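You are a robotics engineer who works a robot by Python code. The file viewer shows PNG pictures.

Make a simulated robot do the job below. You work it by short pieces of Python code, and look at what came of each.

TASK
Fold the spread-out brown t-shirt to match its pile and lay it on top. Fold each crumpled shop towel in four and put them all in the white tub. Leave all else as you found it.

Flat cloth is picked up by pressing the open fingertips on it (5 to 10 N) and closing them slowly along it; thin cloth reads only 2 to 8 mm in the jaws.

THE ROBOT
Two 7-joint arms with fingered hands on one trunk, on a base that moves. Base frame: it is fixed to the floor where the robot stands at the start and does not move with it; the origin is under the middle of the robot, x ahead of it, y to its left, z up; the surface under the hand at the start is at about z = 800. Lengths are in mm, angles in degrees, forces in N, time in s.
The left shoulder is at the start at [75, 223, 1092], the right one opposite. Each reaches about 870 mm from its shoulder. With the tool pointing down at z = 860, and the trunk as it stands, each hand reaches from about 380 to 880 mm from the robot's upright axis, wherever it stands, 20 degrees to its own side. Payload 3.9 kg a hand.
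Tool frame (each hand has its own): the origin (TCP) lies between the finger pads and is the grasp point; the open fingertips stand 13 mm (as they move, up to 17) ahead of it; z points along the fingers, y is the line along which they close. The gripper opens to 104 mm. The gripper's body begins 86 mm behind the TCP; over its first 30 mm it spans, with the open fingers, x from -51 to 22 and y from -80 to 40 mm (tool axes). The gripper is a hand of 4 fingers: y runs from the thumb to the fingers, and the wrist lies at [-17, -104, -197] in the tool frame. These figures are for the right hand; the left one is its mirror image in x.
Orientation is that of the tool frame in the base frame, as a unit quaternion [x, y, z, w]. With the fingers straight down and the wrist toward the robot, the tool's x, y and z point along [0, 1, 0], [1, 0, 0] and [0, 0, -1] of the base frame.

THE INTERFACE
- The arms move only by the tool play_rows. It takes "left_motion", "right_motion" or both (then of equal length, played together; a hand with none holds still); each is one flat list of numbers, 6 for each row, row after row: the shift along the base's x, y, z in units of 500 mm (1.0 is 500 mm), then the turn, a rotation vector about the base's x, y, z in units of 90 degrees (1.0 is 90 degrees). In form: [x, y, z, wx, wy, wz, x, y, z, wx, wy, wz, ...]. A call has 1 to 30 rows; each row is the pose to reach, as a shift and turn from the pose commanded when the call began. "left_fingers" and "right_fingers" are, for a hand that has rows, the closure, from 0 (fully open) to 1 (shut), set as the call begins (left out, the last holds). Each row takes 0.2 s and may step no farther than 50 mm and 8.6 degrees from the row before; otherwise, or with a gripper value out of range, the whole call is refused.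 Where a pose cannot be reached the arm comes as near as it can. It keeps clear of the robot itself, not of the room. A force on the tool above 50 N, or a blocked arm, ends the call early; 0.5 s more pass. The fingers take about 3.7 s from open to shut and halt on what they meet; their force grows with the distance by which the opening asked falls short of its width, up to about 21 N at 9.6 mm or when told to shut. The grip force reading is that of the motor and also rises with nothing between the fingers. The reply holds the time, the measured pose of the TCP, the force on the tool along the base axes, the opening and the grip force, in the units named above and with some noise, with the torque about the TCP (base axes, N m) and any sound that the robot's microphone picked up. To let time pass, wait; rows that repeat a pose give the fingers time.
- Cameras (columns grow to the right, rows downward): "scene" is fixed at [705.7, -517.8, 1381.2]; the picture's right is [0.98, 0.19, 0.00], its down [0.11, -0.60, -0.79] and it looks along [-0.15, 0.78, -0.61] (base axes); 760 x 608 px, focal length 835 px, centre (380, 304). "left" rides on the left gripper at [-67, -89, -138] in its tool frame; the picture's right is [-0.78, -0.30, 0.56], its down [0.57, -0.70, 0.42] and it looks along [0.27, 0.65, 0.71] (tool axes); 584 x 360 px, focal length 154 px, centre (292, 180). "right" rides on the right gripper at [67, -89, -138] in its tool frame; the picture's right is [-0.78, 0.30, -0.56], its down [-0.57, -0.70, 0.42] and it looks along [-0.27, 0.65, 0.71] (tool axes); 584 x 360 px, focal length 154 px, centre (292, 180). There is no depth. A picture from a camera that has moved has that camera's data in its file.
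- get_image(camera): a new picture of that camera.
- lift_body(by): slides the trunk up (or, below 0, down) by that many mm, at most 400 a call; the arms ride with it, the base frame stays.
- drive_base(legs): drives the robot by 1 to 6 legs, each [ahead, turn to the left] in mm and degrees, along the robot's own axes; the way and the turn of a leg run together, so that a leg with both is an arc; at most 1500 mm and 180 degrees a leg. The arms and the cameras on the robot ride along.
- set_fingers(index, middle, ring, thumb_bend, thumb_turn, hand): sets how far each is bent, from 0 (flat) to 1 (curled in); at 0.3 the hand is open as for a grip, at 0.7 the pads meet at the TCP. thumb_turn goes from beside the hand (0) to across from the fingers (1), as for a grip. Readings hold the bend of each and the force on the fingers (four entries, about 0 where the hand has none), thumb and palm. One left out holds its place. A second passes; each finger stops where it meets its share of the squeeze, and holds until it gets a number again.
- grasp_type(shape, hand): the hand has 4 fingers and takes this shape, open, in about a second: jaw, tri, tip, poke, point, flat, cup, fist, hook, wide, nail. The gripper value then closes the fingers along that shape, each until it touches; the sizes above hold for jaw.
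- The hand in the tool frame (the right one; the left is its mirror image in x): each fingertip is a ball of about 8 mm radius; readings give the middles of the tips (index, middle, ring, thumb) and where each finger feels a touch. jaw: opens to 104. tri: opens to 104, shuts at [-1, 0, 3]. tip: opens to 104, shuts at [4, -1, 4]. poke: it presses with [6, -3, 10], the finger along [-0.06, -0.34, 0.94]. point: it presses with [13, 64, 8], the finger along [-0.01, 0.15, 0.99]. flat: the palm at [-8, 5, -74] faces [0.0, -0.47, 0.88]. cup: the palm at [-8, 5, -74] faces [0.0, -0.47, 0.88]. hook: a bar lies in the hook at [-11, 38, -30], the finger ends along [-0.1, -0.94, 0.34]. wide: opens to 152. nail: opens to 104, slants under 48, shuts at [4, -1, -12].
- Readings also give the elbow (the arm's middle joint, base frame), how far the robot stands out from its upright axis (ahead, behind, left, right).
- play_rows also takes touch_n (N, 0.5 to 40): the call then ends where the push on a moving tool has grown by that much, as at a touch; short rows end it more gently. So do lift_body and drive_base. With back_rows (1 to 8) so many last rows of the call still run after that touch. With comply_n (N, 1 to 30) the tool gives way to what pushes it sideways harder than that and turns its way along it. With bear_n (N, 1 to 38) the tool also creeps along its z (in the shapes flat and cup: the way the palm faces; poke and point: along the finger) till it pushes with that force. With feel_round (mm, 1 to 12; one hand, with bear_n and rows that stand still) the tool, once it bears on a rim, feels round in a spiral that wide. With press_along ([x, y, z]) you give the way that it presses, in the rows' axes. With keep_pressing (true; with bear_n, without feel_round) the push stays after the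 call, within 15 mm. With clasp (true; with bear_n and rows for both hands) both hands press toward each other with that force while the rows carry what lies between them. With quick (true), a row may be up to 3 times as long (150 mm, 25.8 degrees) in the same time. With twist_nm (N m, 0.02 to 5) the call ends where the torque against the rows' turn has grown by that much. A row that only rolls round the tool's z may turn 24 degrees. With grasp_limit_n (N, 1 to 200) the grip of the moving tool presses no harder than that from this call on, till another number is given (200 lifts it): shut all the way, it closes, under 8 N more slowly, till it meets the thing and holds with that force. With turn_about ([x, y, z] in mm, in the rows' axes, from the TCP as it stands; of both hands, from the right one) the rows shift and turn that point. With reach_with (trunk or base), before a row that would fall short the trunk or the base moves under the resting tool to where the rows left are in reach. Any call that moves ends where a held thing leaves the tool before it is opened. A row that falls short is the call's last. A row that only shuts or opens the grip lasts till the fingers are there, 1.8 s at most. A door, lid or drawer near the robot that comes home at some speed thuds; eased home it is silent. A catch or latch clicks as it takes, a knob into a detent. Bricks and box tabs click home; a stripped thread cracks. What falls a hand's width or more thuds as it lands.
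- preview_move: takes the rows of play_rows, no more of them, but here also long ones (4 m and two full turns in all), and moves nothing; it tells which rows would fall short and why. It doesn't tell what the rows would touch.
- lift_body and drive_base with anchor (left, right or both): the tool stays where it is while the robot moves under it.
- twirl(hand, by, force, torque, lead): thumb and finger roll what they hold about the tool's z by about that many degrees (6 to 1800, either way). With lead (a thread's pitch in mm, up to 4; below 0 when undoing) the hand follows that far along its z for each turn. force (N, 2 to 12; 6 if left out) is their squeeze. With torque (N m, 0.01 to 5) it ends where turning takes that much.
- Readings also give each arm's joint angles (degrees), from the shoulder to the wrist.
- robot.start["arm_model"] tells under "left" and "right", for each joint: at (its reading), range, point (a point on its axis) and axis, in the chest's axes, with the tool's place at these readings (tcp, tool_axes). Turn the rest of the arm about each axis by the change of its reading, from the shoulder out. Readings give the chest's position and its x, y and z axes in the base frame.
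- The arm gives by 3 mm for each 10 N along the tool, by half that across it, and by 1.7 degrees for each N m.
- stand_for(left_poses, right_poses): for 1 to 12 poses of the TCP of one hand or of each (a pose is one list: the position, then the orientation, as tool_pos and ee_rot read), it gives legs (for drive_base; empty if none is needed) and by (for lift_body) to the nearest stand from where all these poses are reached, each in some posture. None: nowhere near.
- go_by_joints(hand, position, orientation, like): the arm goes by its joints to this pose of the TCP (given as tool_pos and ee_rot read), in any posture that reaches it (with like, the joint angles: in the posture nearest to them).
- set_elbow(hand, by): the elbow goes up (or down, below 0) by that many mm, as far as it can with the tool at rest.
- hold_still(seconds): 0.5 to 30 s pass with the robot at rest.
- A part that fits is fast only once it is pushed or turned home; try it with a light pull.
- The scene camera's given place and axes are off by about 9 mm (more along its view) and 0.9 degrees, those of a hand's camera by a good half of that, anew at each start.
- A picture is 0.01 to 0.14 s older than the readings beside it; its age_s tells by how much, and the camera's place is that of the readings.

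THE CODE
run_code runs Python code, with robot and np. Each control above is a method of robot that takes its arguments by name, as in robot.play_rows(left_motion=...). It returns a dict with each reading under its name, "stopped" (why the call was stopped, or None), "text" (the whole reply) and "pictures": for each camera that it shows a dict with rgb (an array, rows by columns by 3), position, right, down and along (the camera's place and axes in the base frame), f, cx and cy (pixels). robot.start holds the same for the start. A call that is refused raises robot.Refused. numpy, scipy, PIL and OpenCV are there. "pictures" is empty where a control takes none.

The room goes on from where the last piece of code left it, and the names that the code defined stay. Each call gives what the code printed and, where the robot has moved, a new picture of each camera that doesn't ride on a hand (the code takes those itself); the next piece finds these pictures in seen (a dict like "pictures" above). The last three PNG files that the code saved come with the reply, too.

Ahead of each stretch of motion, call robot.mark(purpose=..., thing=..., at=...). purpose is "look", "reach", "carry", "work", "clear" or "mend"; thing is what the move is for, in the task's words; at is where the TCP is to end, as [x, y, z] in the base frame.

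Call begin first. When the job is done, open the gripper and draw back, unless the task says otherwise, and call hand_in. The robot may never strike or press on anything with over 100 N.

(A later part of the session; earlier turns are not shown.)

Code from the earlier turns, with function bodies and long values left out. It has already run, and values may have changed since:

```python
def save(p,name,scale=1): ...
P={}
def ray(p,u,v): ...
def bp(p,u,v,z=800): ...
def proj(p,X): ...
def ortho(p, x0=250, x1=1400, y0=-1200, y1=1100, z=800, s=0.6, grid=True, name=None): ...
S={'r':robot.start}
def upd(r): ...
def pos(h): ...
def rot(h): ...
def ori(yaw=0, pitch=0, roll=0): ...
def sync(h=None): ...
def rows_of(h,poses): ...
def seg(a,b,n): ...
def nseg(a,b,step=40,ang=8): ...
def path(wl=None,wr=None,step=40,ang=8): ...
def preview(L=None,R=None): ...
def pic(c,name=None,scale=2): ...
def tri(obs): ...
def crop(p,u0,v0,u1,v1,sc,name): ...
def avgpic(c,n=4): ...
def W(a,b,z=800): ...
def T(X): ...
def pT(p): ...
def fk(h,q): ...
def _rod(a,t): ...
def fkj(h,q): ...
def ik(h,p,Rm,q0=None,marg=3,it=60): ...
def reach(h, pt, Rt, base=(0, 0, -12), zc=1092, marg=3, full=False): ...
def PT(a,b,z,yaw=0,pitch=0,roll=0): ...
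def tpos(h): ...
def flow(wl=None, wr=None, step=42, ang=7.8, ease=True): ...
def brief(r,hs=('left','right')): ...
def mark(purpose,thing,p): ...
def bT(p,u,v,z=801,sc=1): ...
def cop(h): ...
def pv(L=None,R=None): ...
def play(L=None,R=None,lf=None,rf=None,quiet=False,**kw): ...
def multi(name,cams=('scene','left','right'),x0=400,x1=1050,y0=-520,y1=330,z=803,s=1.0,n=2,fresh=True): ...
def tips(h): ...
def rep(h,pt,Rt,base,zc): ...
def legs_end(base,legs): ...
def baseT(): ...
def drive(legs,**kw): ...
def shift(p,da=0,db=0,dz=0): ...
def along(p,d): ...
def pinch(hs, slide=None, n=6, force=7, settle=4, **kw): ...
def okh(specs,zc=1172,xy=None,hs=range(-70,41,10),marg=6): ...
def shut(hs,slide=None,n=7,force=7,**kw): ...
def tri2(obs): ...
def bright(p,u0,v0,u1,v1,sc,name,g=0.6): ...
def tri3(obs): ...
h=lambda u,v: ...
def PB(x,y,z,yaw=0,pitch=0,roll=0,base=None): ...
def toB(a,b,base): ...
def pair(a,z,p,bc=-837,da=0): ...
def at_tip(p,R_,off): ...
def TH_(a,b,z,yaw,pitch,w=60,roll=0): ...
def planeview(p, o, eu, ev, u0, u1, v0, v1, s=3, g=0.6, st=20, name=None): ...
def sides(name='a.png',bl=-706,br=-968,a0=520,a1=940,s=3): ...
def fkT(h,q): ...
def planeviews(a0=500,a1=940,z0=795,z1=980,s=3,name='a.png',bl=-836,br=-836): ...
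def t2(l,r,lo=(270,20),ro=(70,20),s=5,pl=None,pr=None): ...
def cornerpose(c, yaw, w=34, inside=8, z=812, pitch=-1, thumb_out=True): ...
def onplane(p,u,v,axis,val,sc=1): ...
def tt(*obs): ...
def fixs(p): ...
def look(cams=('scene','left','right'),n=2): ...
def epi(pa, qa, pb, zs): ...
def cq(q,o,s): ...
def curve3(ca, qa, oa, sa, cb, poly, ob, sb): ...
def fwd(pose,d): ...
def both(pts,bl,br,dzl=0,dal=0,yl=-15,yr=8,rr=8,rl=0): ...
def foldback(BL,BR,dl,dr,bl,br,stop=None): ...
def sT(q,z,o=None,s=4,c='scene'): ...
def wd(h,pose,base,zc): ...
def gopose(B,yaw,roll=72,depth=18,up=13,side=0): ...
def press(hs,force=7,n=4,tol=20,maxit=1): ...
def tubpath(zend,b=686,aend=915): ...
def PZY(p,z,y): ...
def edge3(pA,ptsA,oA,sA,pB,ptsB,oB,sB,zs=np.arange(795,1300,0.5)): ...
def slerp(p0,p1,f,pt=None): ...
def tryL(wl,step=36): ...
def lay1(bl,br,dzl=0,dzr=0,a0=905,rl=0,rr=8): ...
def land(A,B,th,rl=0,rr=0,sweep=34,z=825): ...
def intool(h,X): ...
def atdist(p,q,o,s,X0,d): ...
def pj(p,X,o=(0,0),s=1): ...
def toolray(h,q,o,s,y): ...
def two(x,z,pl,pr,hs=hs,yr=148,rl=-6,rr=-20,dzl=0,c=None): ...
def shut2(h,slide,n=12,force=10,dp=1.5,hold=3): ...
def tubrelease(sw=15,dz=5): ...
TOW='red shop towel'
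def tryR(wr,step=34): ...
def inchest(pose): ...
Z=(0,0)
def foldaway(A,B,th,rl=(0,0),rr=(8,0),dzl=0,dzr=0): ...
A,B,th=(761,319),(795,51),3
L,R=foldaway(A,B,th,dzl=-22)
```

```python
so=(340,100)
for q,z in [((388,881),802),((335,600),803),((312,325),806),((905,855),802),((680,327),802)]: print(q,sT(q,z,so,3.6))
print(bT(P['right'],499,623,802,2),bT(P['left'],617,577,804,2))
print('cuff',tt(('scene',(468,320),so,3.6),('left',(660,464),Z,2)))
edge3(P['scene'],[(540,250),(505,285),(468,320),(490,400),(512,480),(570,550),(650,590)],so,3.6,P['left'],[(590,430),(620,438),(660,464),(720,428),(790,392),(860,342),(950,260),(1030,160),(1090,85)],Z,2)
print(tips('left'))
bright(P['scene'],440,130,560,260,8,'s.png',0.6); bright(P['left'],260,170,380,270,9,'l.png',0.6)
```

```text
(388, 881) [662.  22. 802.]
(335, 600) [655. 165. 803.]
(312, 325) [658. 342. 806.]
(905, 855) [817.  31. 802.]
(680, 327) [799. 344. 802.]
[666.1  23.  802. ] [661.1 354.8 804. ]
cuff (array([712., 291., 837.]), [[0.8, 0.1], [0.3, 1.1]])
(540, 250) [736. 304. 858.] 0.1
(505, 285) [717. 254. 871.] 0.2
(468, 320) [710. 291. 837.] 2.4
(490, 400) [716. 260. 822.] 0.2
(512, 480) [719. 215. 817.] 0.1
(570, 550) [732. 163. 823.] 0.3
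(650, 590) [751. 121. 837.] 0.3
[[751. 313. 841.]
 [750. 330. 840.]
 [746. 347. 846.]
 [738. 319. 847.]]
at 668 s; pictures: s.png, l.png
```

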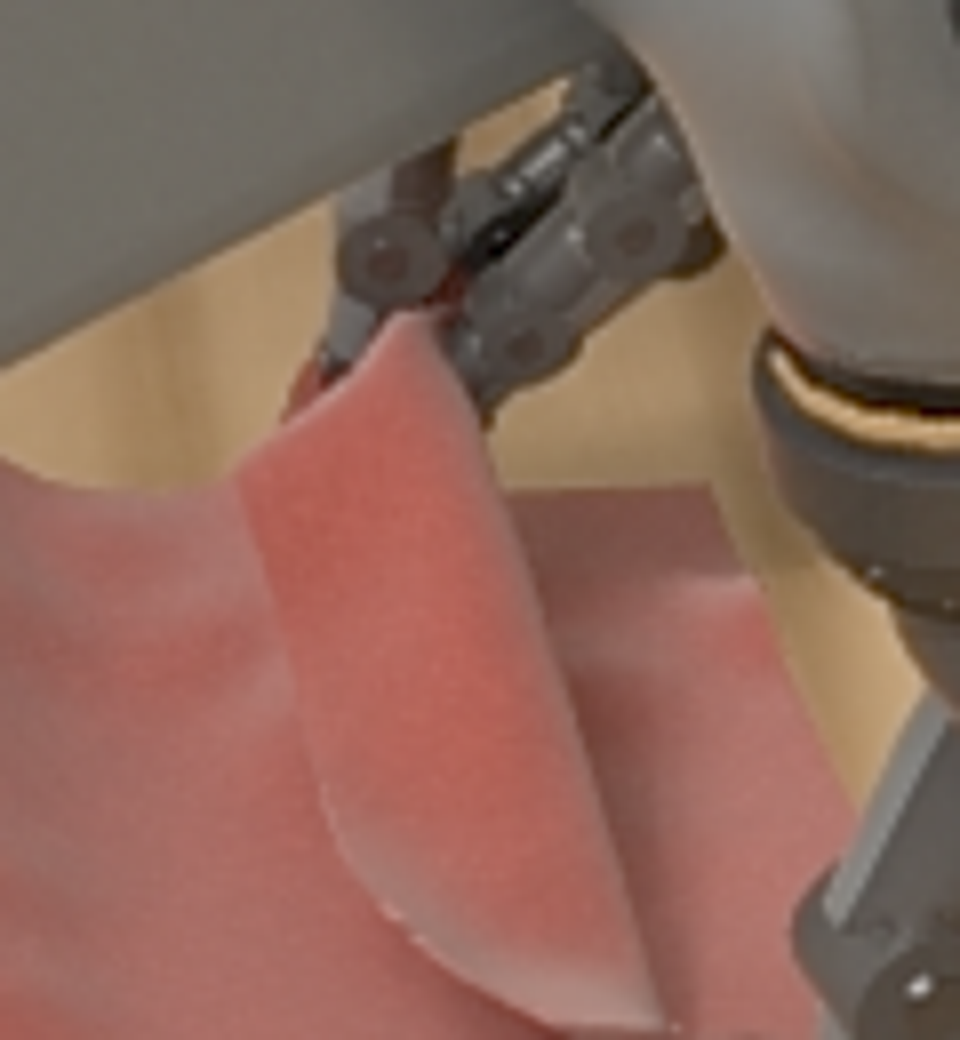

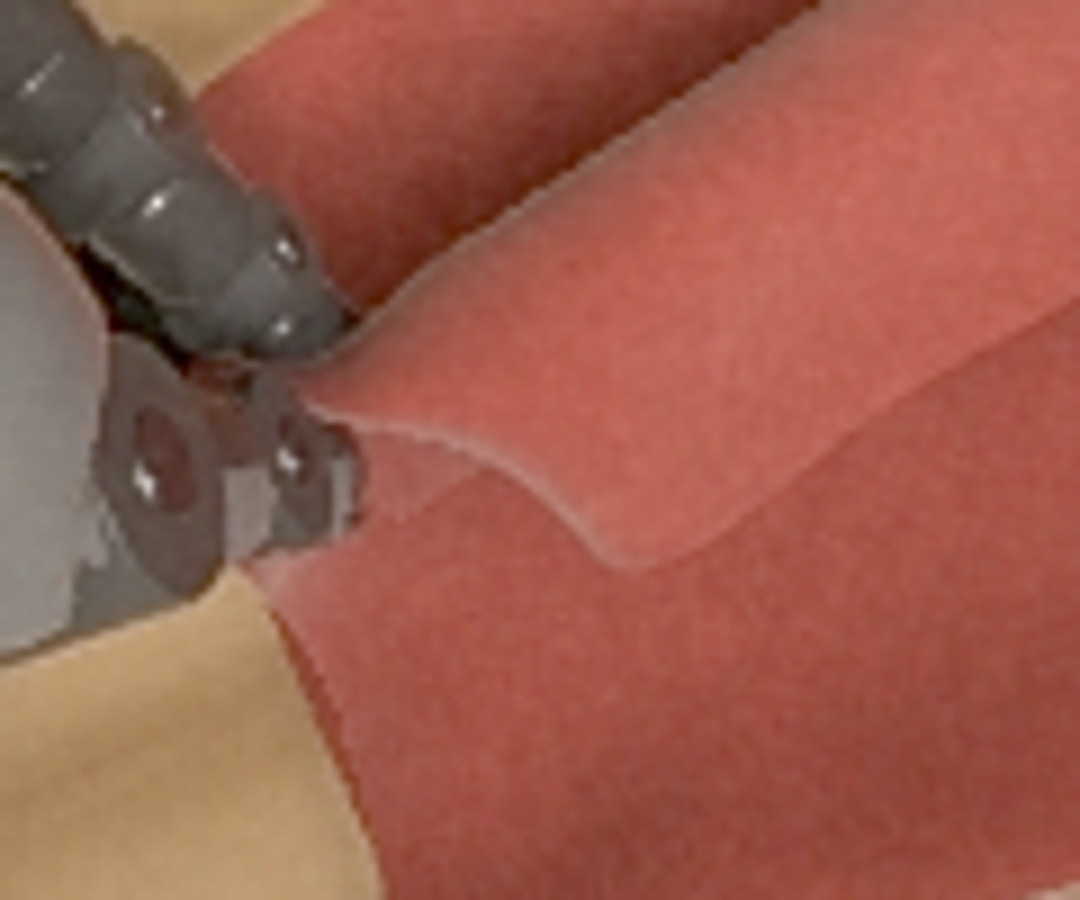

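```python
l0,r0=PT(756,320,825,22,-20,0),PT(794,51,825,0,-22,0)
L,R=flow([l0],[r0],step=10)
u=np.array([np.cos(np.radians(12)),np.sin(np.radians(12))])
l1=PT(756+52*u[0],320+52*u[1],823,14,-12,0); l2=PT(756+58*u[0],320+58*u[1],862,4,-10,0)
r1=shift(r0,34,-4,3); r2=shift(r1,4,-2,35)
L2=[l0]*3+seg(l0,l1,5)+seg(l1,l2,2); R2=[r0]*3+seg(r0,r1,5)+seg(r1,r2,2)
if pv(L+L2,R+R2):
    mark('work',TOW,l0); play(L,R,quiet=True); mark('clear',TOW,R2[-1]); play(L2,R2,lf=0.77,rf=0.77)
look()
bright(P['scene'],340,100,660,380,3.6,'s.png',0.7); save(P['left'],'l.png',2); save(P['right'],'r.png',2)
```

```text
every row is in reach
t=672.8 stopped=None
  left: T=[813.8 332.2 861.9] F=[0.0, -0.1, -0.1] w=24.8 gf=0.0 ff=[0.0, 0.0, 0.1, 0.1, 0.0, 0.1] elbowT=[ 520.  602. 1158.]
  right: T=[831.   46.  862.8] F=[-0.4, -0.5, -0.8] w=24.8 gf=0.0 ff=[0.0, 0.0, 0.1, 0.1, 0.0, 0.0] elbowT=[ 470.  -33. 1015.]
at 673 s; pictures: scene, s.png, l.png, r.png
```

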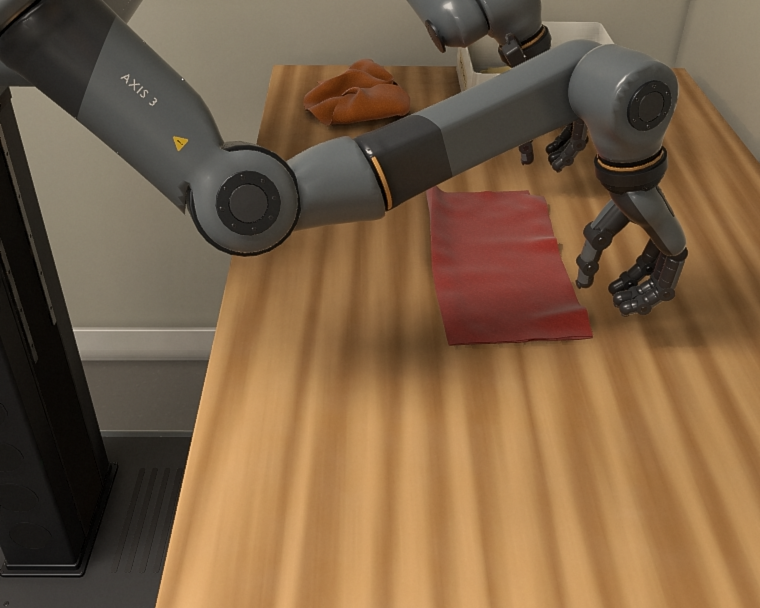

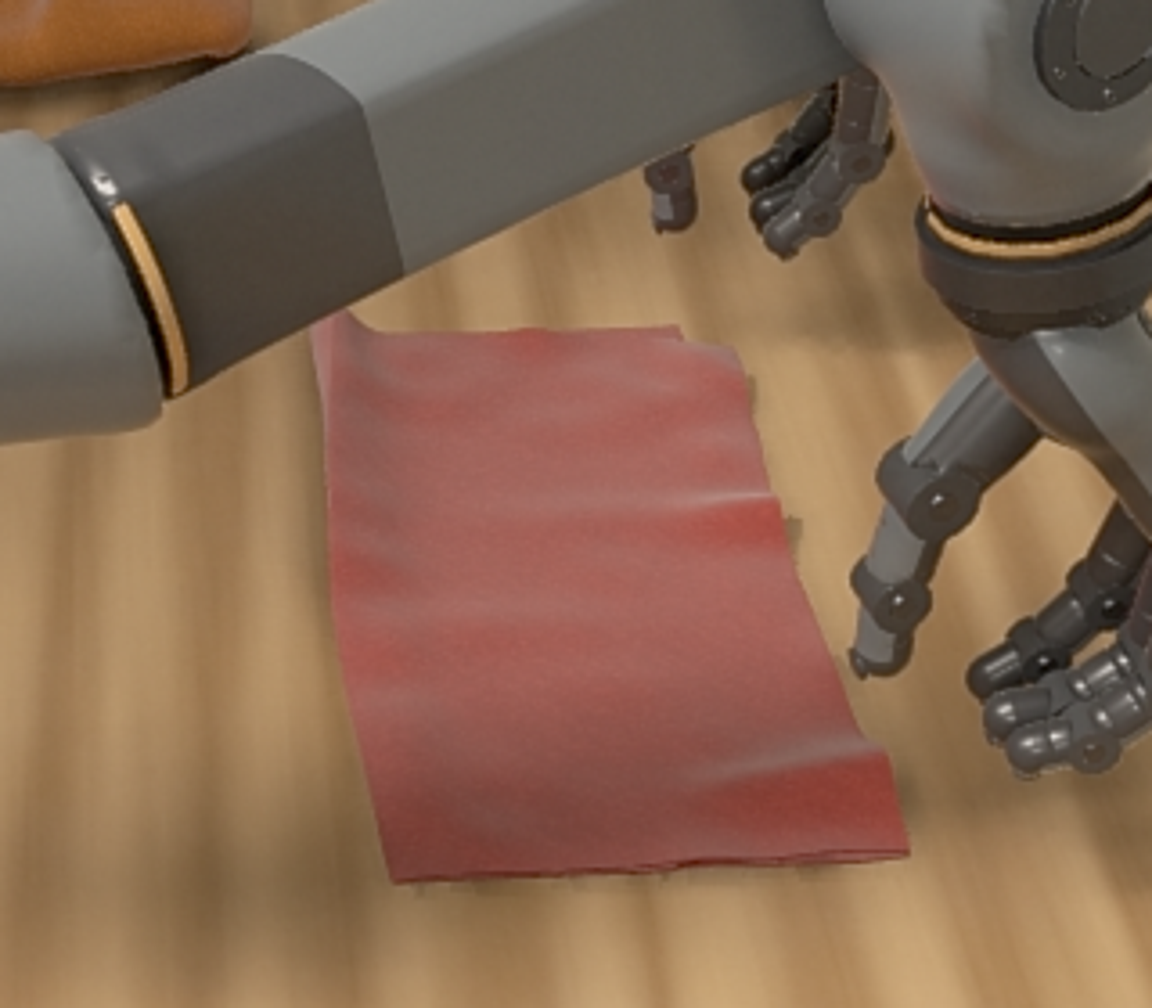

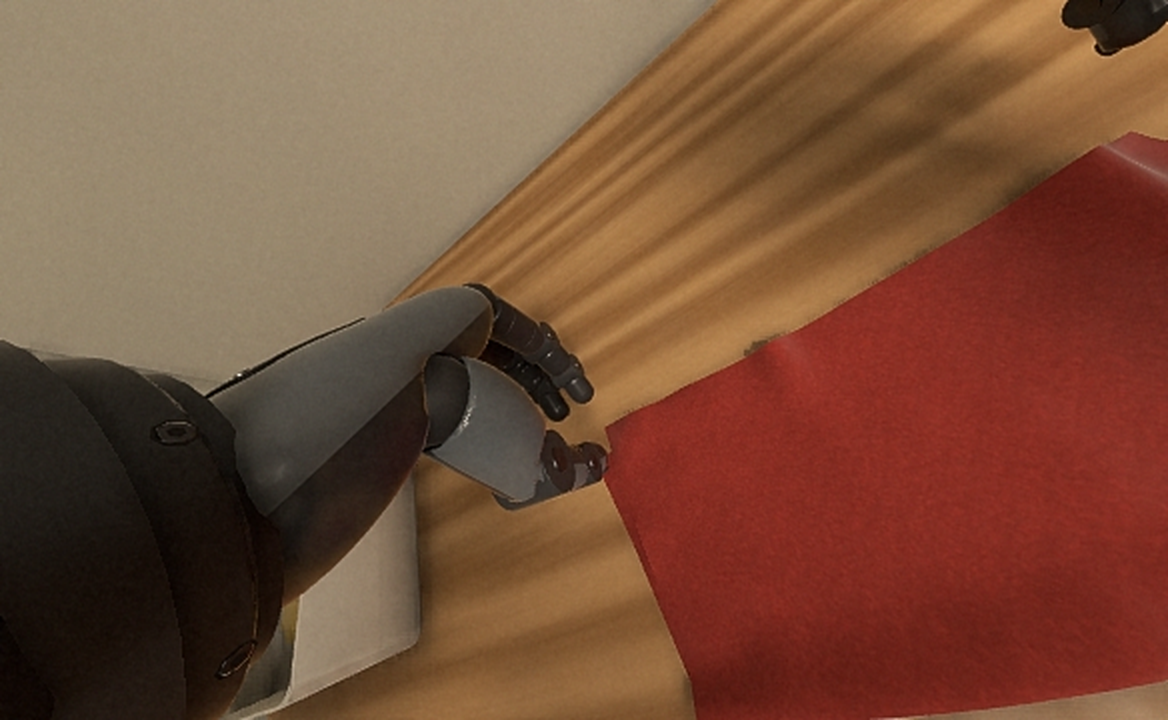

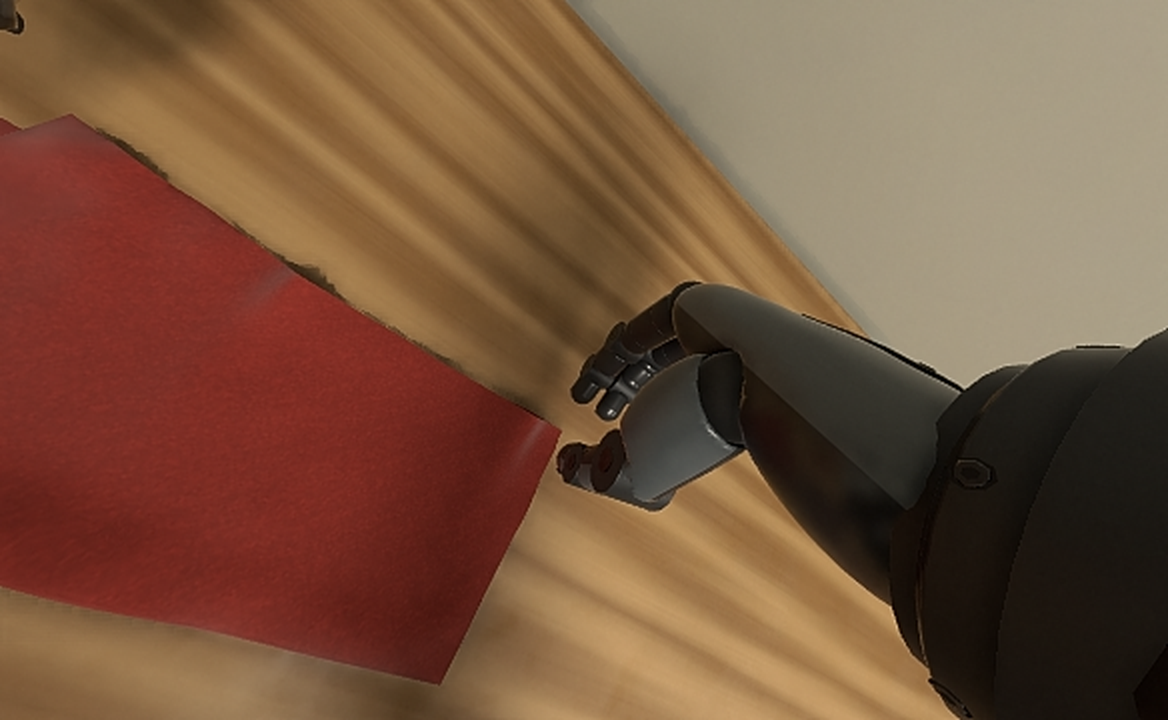

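```python
for q,z in [((393,884),802),((335,600),803),((312,325),806),((909,853),803),((680,327),802),((738,349),804),((800,570),804)]: print(q,sT(q,z,so,3.6))
print(bT(P['right'],441,684,802,2),bT(P['right'],560,430,803,2),bT(P['right'],72,114,804,2),bT(P['left'],606,428,804,2),bT(P['left'],694,715,804,2))
im=ortho(pT(P['scene']),x0=560,x1=920,y0=-40,y1=420,z=803,s=2)
print(type(im))
```

```text
(393, 884) [663.  21. 802.]
(335, 600) [655. 165. 803.]
(312, 325) [658. 342. 806.]
(909, 853) [818.  31. 803.]
(680, 327) [799. 344. 802.]
(738, 349) [817. 324. 804.]
(800, 570) [813. 178. 804.]
[668.   22.2 802. ] [826.6  37.7 803. ] [826.2 334.2 804. ] [822.3 341.8 804. ] [669.  355.9 804. ]
<class 'numpy.ndarray'>
at 673 s; pictures: none, as the robot has not moved
```

```python
g=PT(740,186,817,-88,1)
wl=[PT(800,300,880,-25,-5),PT(765,225,872,-65,0),PT(742,190,845,-86,1),g]
wr=[PT(790,-10,905,6,-4,8),PT(700,-100,960,12,6,22),PT(615,-140,985,15,10,32)]
L,R=flow(wl,wr,step=30); print(len(L))
if pv(L,R):
    mark('reach',TOW,g); play(L,R,lf=0.52)
look()
bright(P['scene'],340,100,660,380,3.6,'s.png',0.7); save(P['left'],'l.png',2); save(P['right'],'r.png',2)
print(tips('left'),S['r']['right_joint angles'])
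```

```text
Traceback (most recent call last):
  File "code276", line 4, in <module>
    L,R=flow(wl,wr,step=30); print(len(L))
        ~~~~^^^^^^^^^^^^^^^
  File "code8", line 9, in flow
    d=[max(max(np.linalg.norm(np.asarray(w[i+1][0])-w[i][0])/step,np.degrees((w[i+1][1]*w[i][1].inv()).magnitude())/ang,0.05) for h,w in hs) for i in range(n-1)]
       ~~~^^^^^^^^^^^^^^^^^^^^^^^^^^^^^^^^^^^^^^^^^^^^^^^^^^^^^^^^^^^^^^^^^^^^^^^^^^^^^^^^^^^^^^^^^^^^^^^^^^^^^^^^^^^^^^^^^^^^^^^^^^^^^^^^^^
  File "code8", line 9, in <genexpr>
    d=[max(max(np.linalg.norm(np.asarray(w[i+1][0])-w[i][0])/step,np.degrees((w[i+1][1]*w[i][1].inv()).magnitude())/ang,0.05) for h,w in hs) for i in range(n-1)]
                                         ~^^^^^
IndexError: list index out of range
at 673 s; pictures: none, as the robot has not moved
```

```python
wr=[PT(795,0,900,6,-4,8),PT(725,-80,948,11,4,19),PT(655,-125,975,14,9,28),PT(620,-140,985,15,10,32)]
L,R=flow(wl,wr,step=30); print(len(L))
if pv(L,R):
    mark('reach',TOW,g); play(L,R,lf=0.52)
look()
bright(P['scene'],340,100,660,380,3.6,'s.png',0.7); save(P['left'],'l.png',2); save(P['right'],'r.png',2)
print(tips('left'),S['r']['right_joint angles'])
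```

```text
15
every row is in reach
t=676.3 stopped=None
  left: T=[740.2 186.2 817.4] F=[0.6, 0.0, -0.2] w=49.3 gf=0.0 ff=[0.0, 0.0, 0.1, 0.1, 0.0, 0.0] elbowT=[ 546.  544. 1150.]
  right: T=[ 619.3 -139.1  985.6] F=[-0.8, -0.5, -0.1] w=24.8 gf=0.0 ff=[0.0, 0.1, 0.0, 0.0, 0.0, 0.0] elbowT=[ 259. -105.  956.]
[[732. 153. 814.]
 [752. 154. 815.]
 [773. 155. 817.]
 [738. 221. 813.]] [-5.1, 18.5, 38.0, 126.1, 72.0, -97.3, -3.2]
at 676 s; pictures: scene, s.png, l.png, r.png
```

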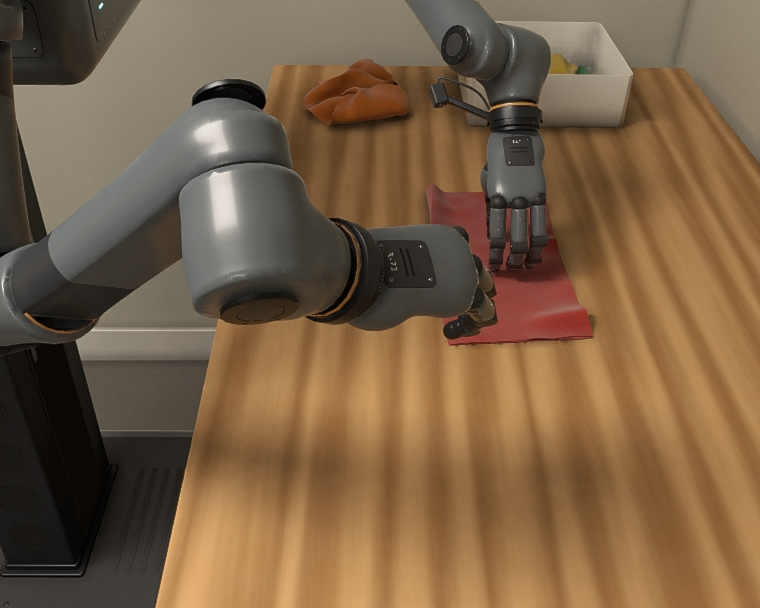

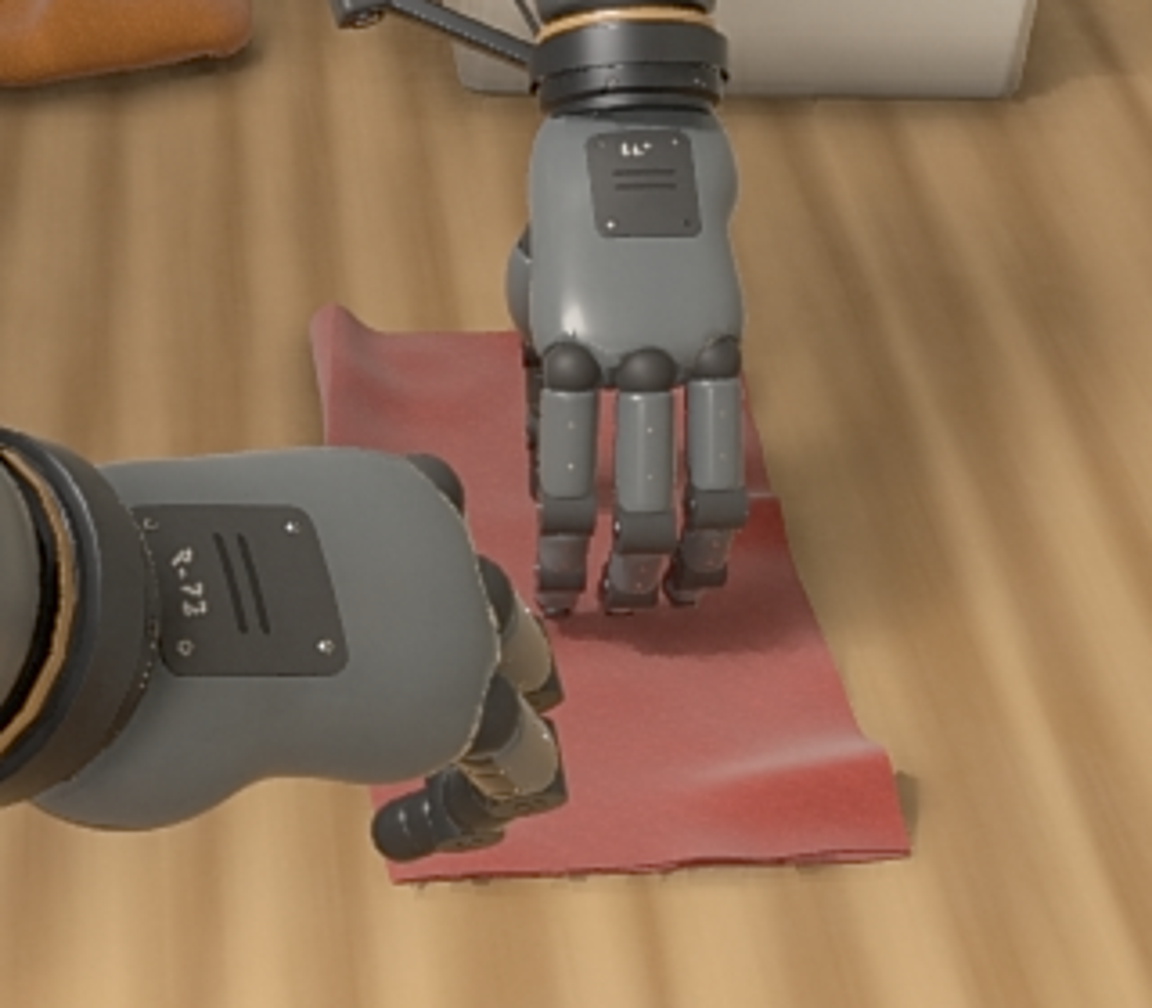

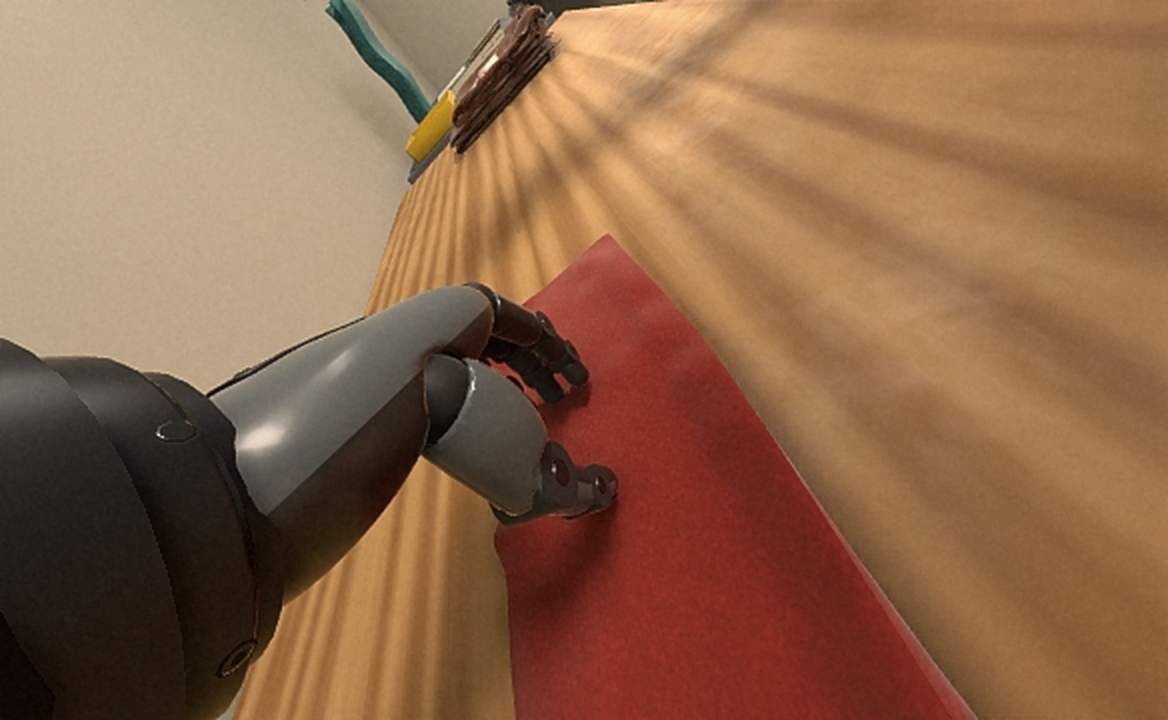

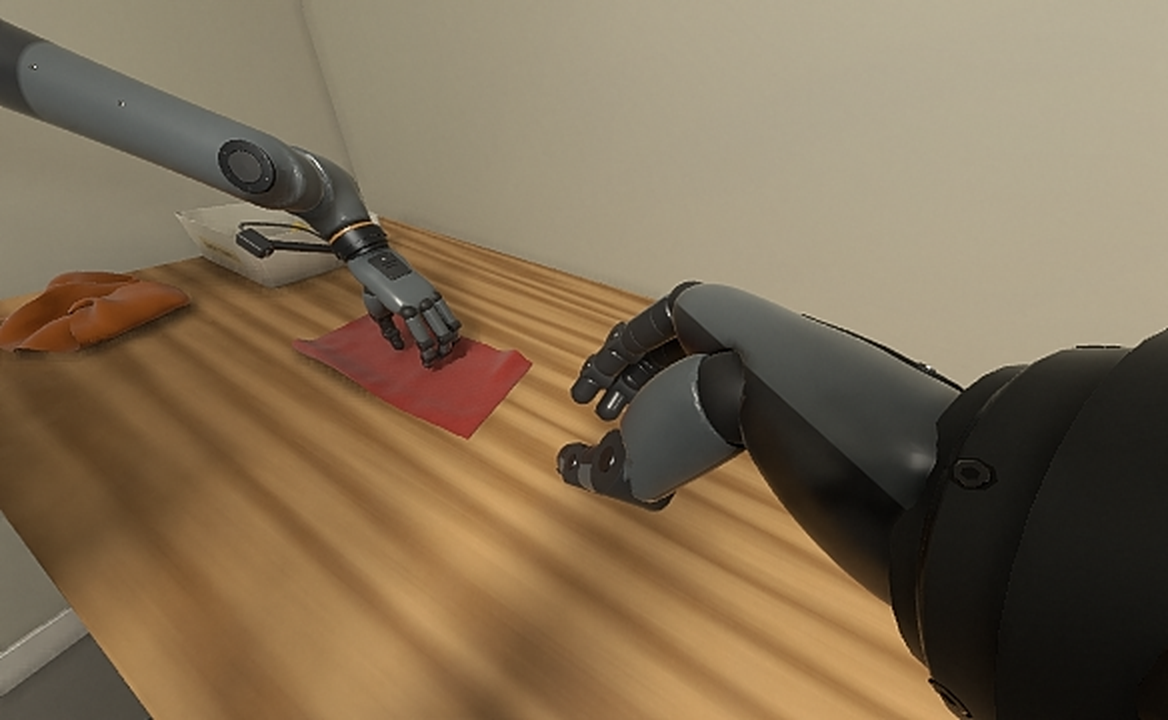

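```python
mark('work',TOW,g)
c=press(['left'],10)
```

```text
t=677.2 stopped=None
  left: T=[740.7 185.1 810.4] F=[-0.8, 0.4, 10.4] w=49.8 gf=0.2 ff=[0.1, 0.1, 0.0, 0.0, 0.0, 0.0] elbowT=[ 546.  540. 1145.]
{'left': array([ -1., -33.])}
t=678.3 stopped=None
  left: T=[741.  184.7 810.8] F=[-1.4, 0.6, 11.7] w=49.7 gf=0.1 ff=[0.1, 0.1, 0.0, 0.1, 0.0, 0.1] elbowT=[ 548.  538. 1147.]
{'left': array([-4., -5.])}
at 678 s; pictures: scene
```

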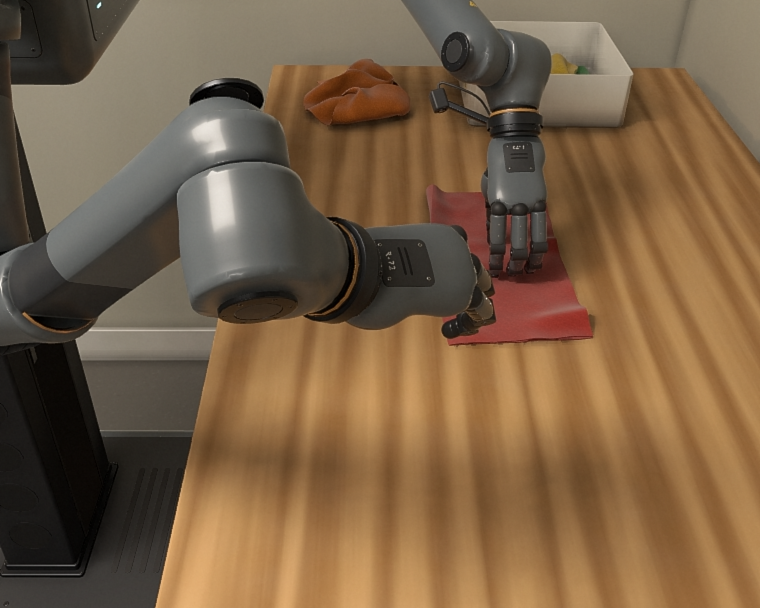

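```python
shut2('left',slide=-23,n=9)
look()
bright(P['scene'],340,100,660,380,3.6,'s.png',0.7); bright(P['left'],200,100,450,330,4.5,'l.png',0.6); bright(P['right'],130,120,290,240,7,'r.png',0.6)
```

```text
t=681.2 stopped=None
  left: T=[740.1 206.  812.1] F=[1.0, -1.2, 11.8] w=0.0 gf=20.8 ff=[0.0, 0.0, 0.0, 0.0, 0.1, 0.0] elbowT=[ 539.  559. 1145.]
[-3. -5.] [[-7.4, 4.0, 5.0], [10.3, 4.8, 5.1], [29.5, 1.1, 0.4], [-0.4, -11.5, 3.9]]
at 681 s; pictures: scene, s.png, l.png, r.png
```

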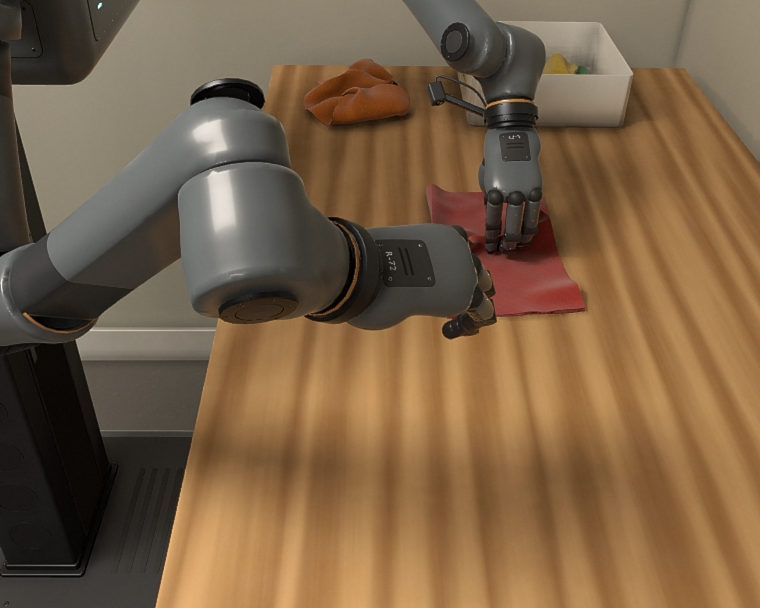

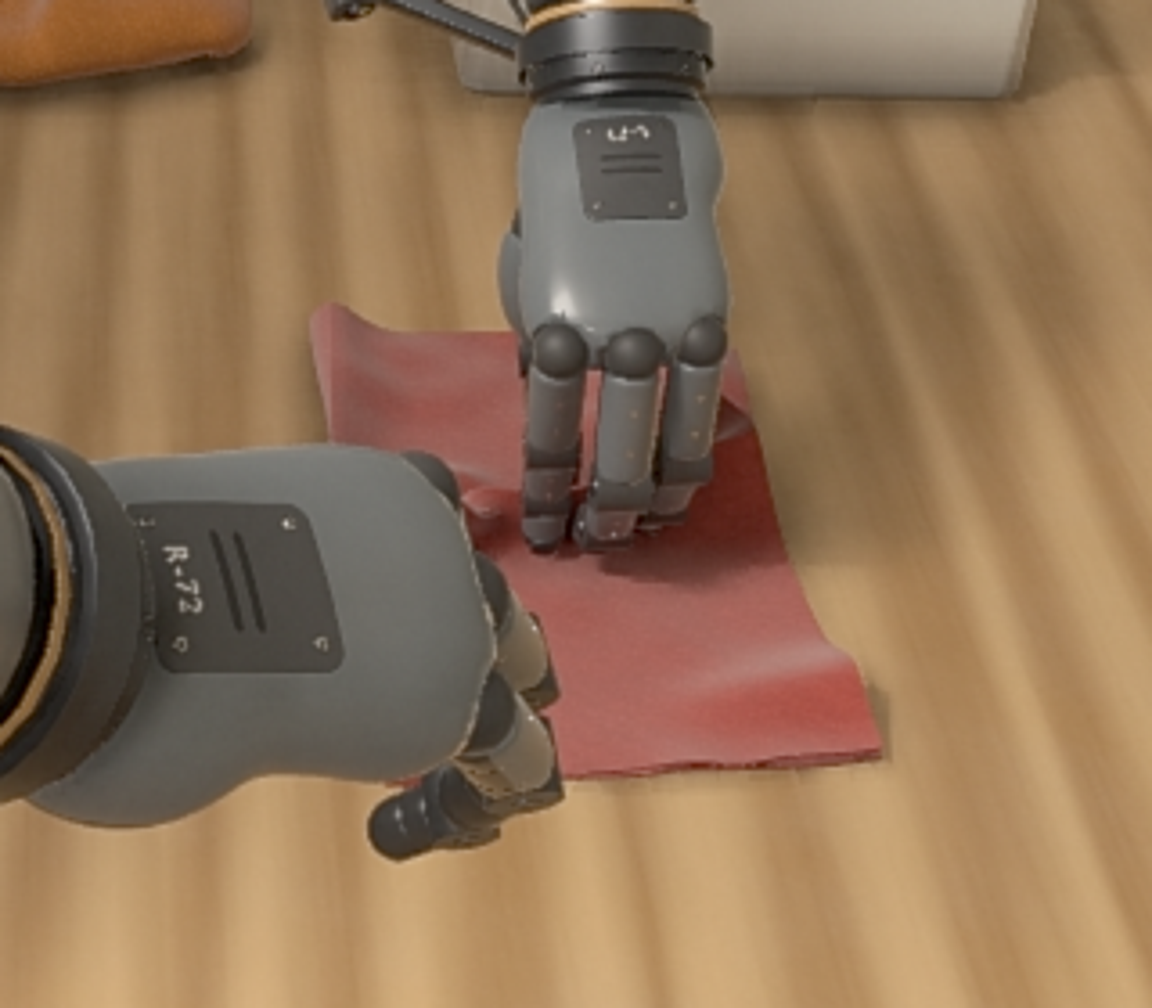

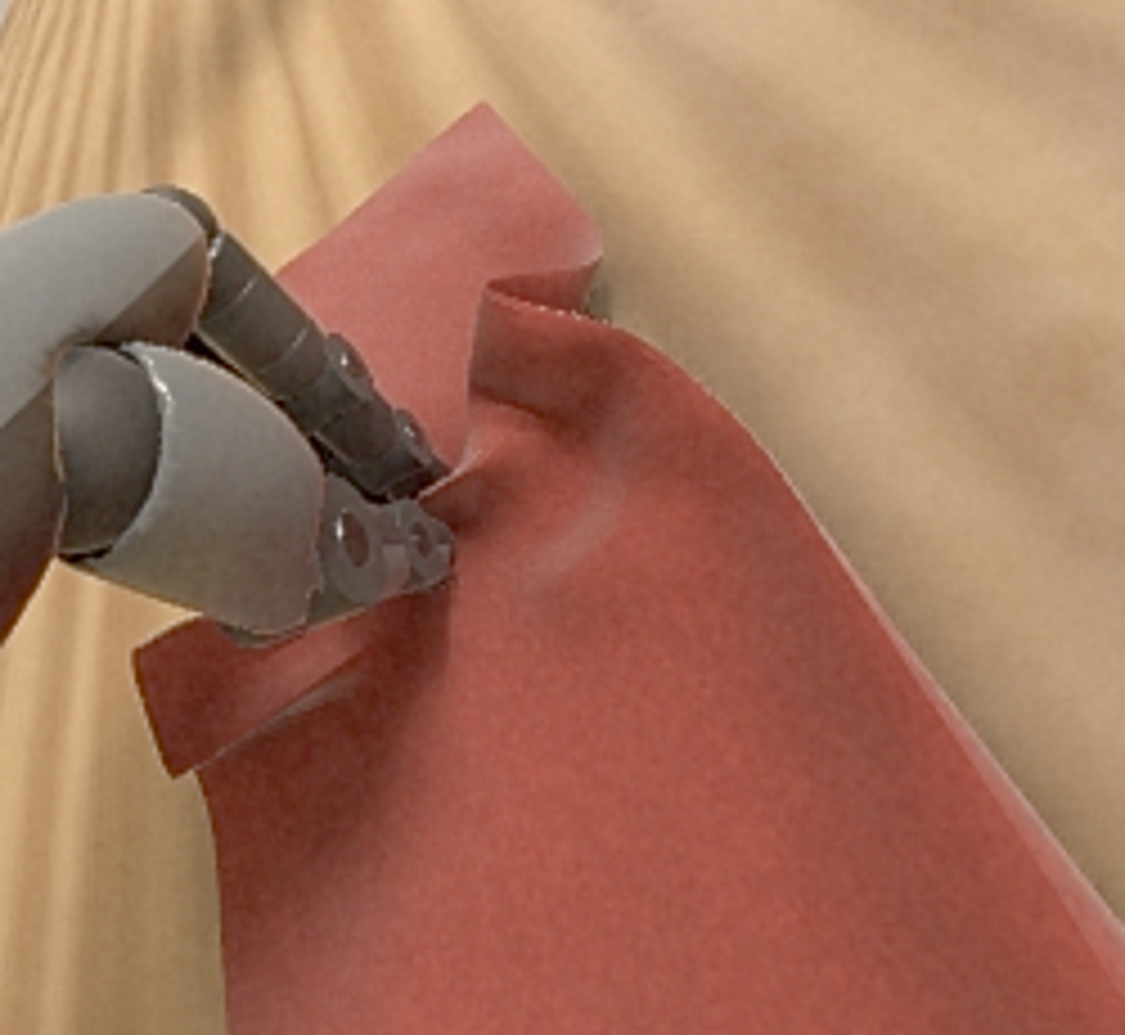

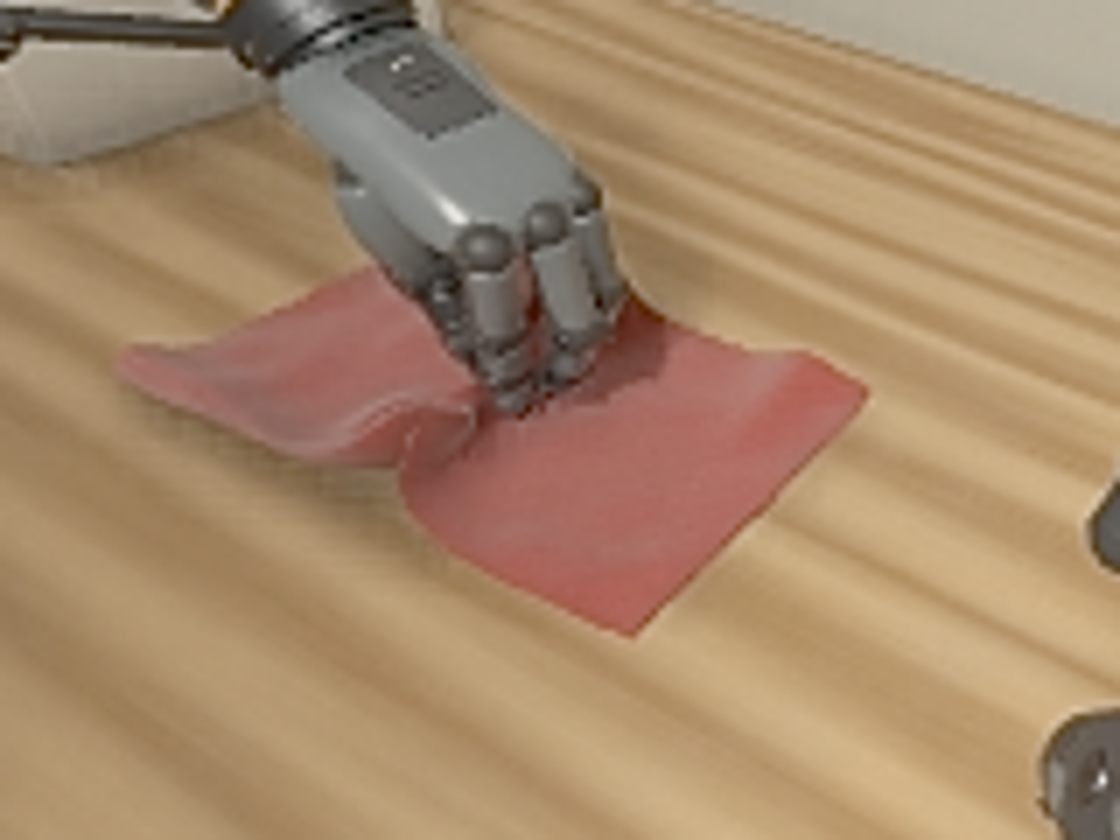

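```python
p1=PT(740,206,885,-88,2)
L,_=flow([p1],None,step=15)
mark('work',TOW,p1); play(L,None)
look()
bright(P['scene'],340,100,660,380,3.6,'s.png',0.7); bright(P['left'],200,100,450,330,4.5,'l.png',0.6); bright(P['right'],130,110,290,230,7,'r.png',0.6)
```

```text
t=683.2 stopped=None
  left: T=[739.9 208.6 883.8] F=[0.2, -0.1, -0.6] w=0.0 gf=20.8 ff=[0.0, 0.0, 0.0, 0.1, 0.0, 0.0] elbowT=[ 540.  580. 1182.]
at 683 s; pictures: scene, s.png, l.png, r.png
```

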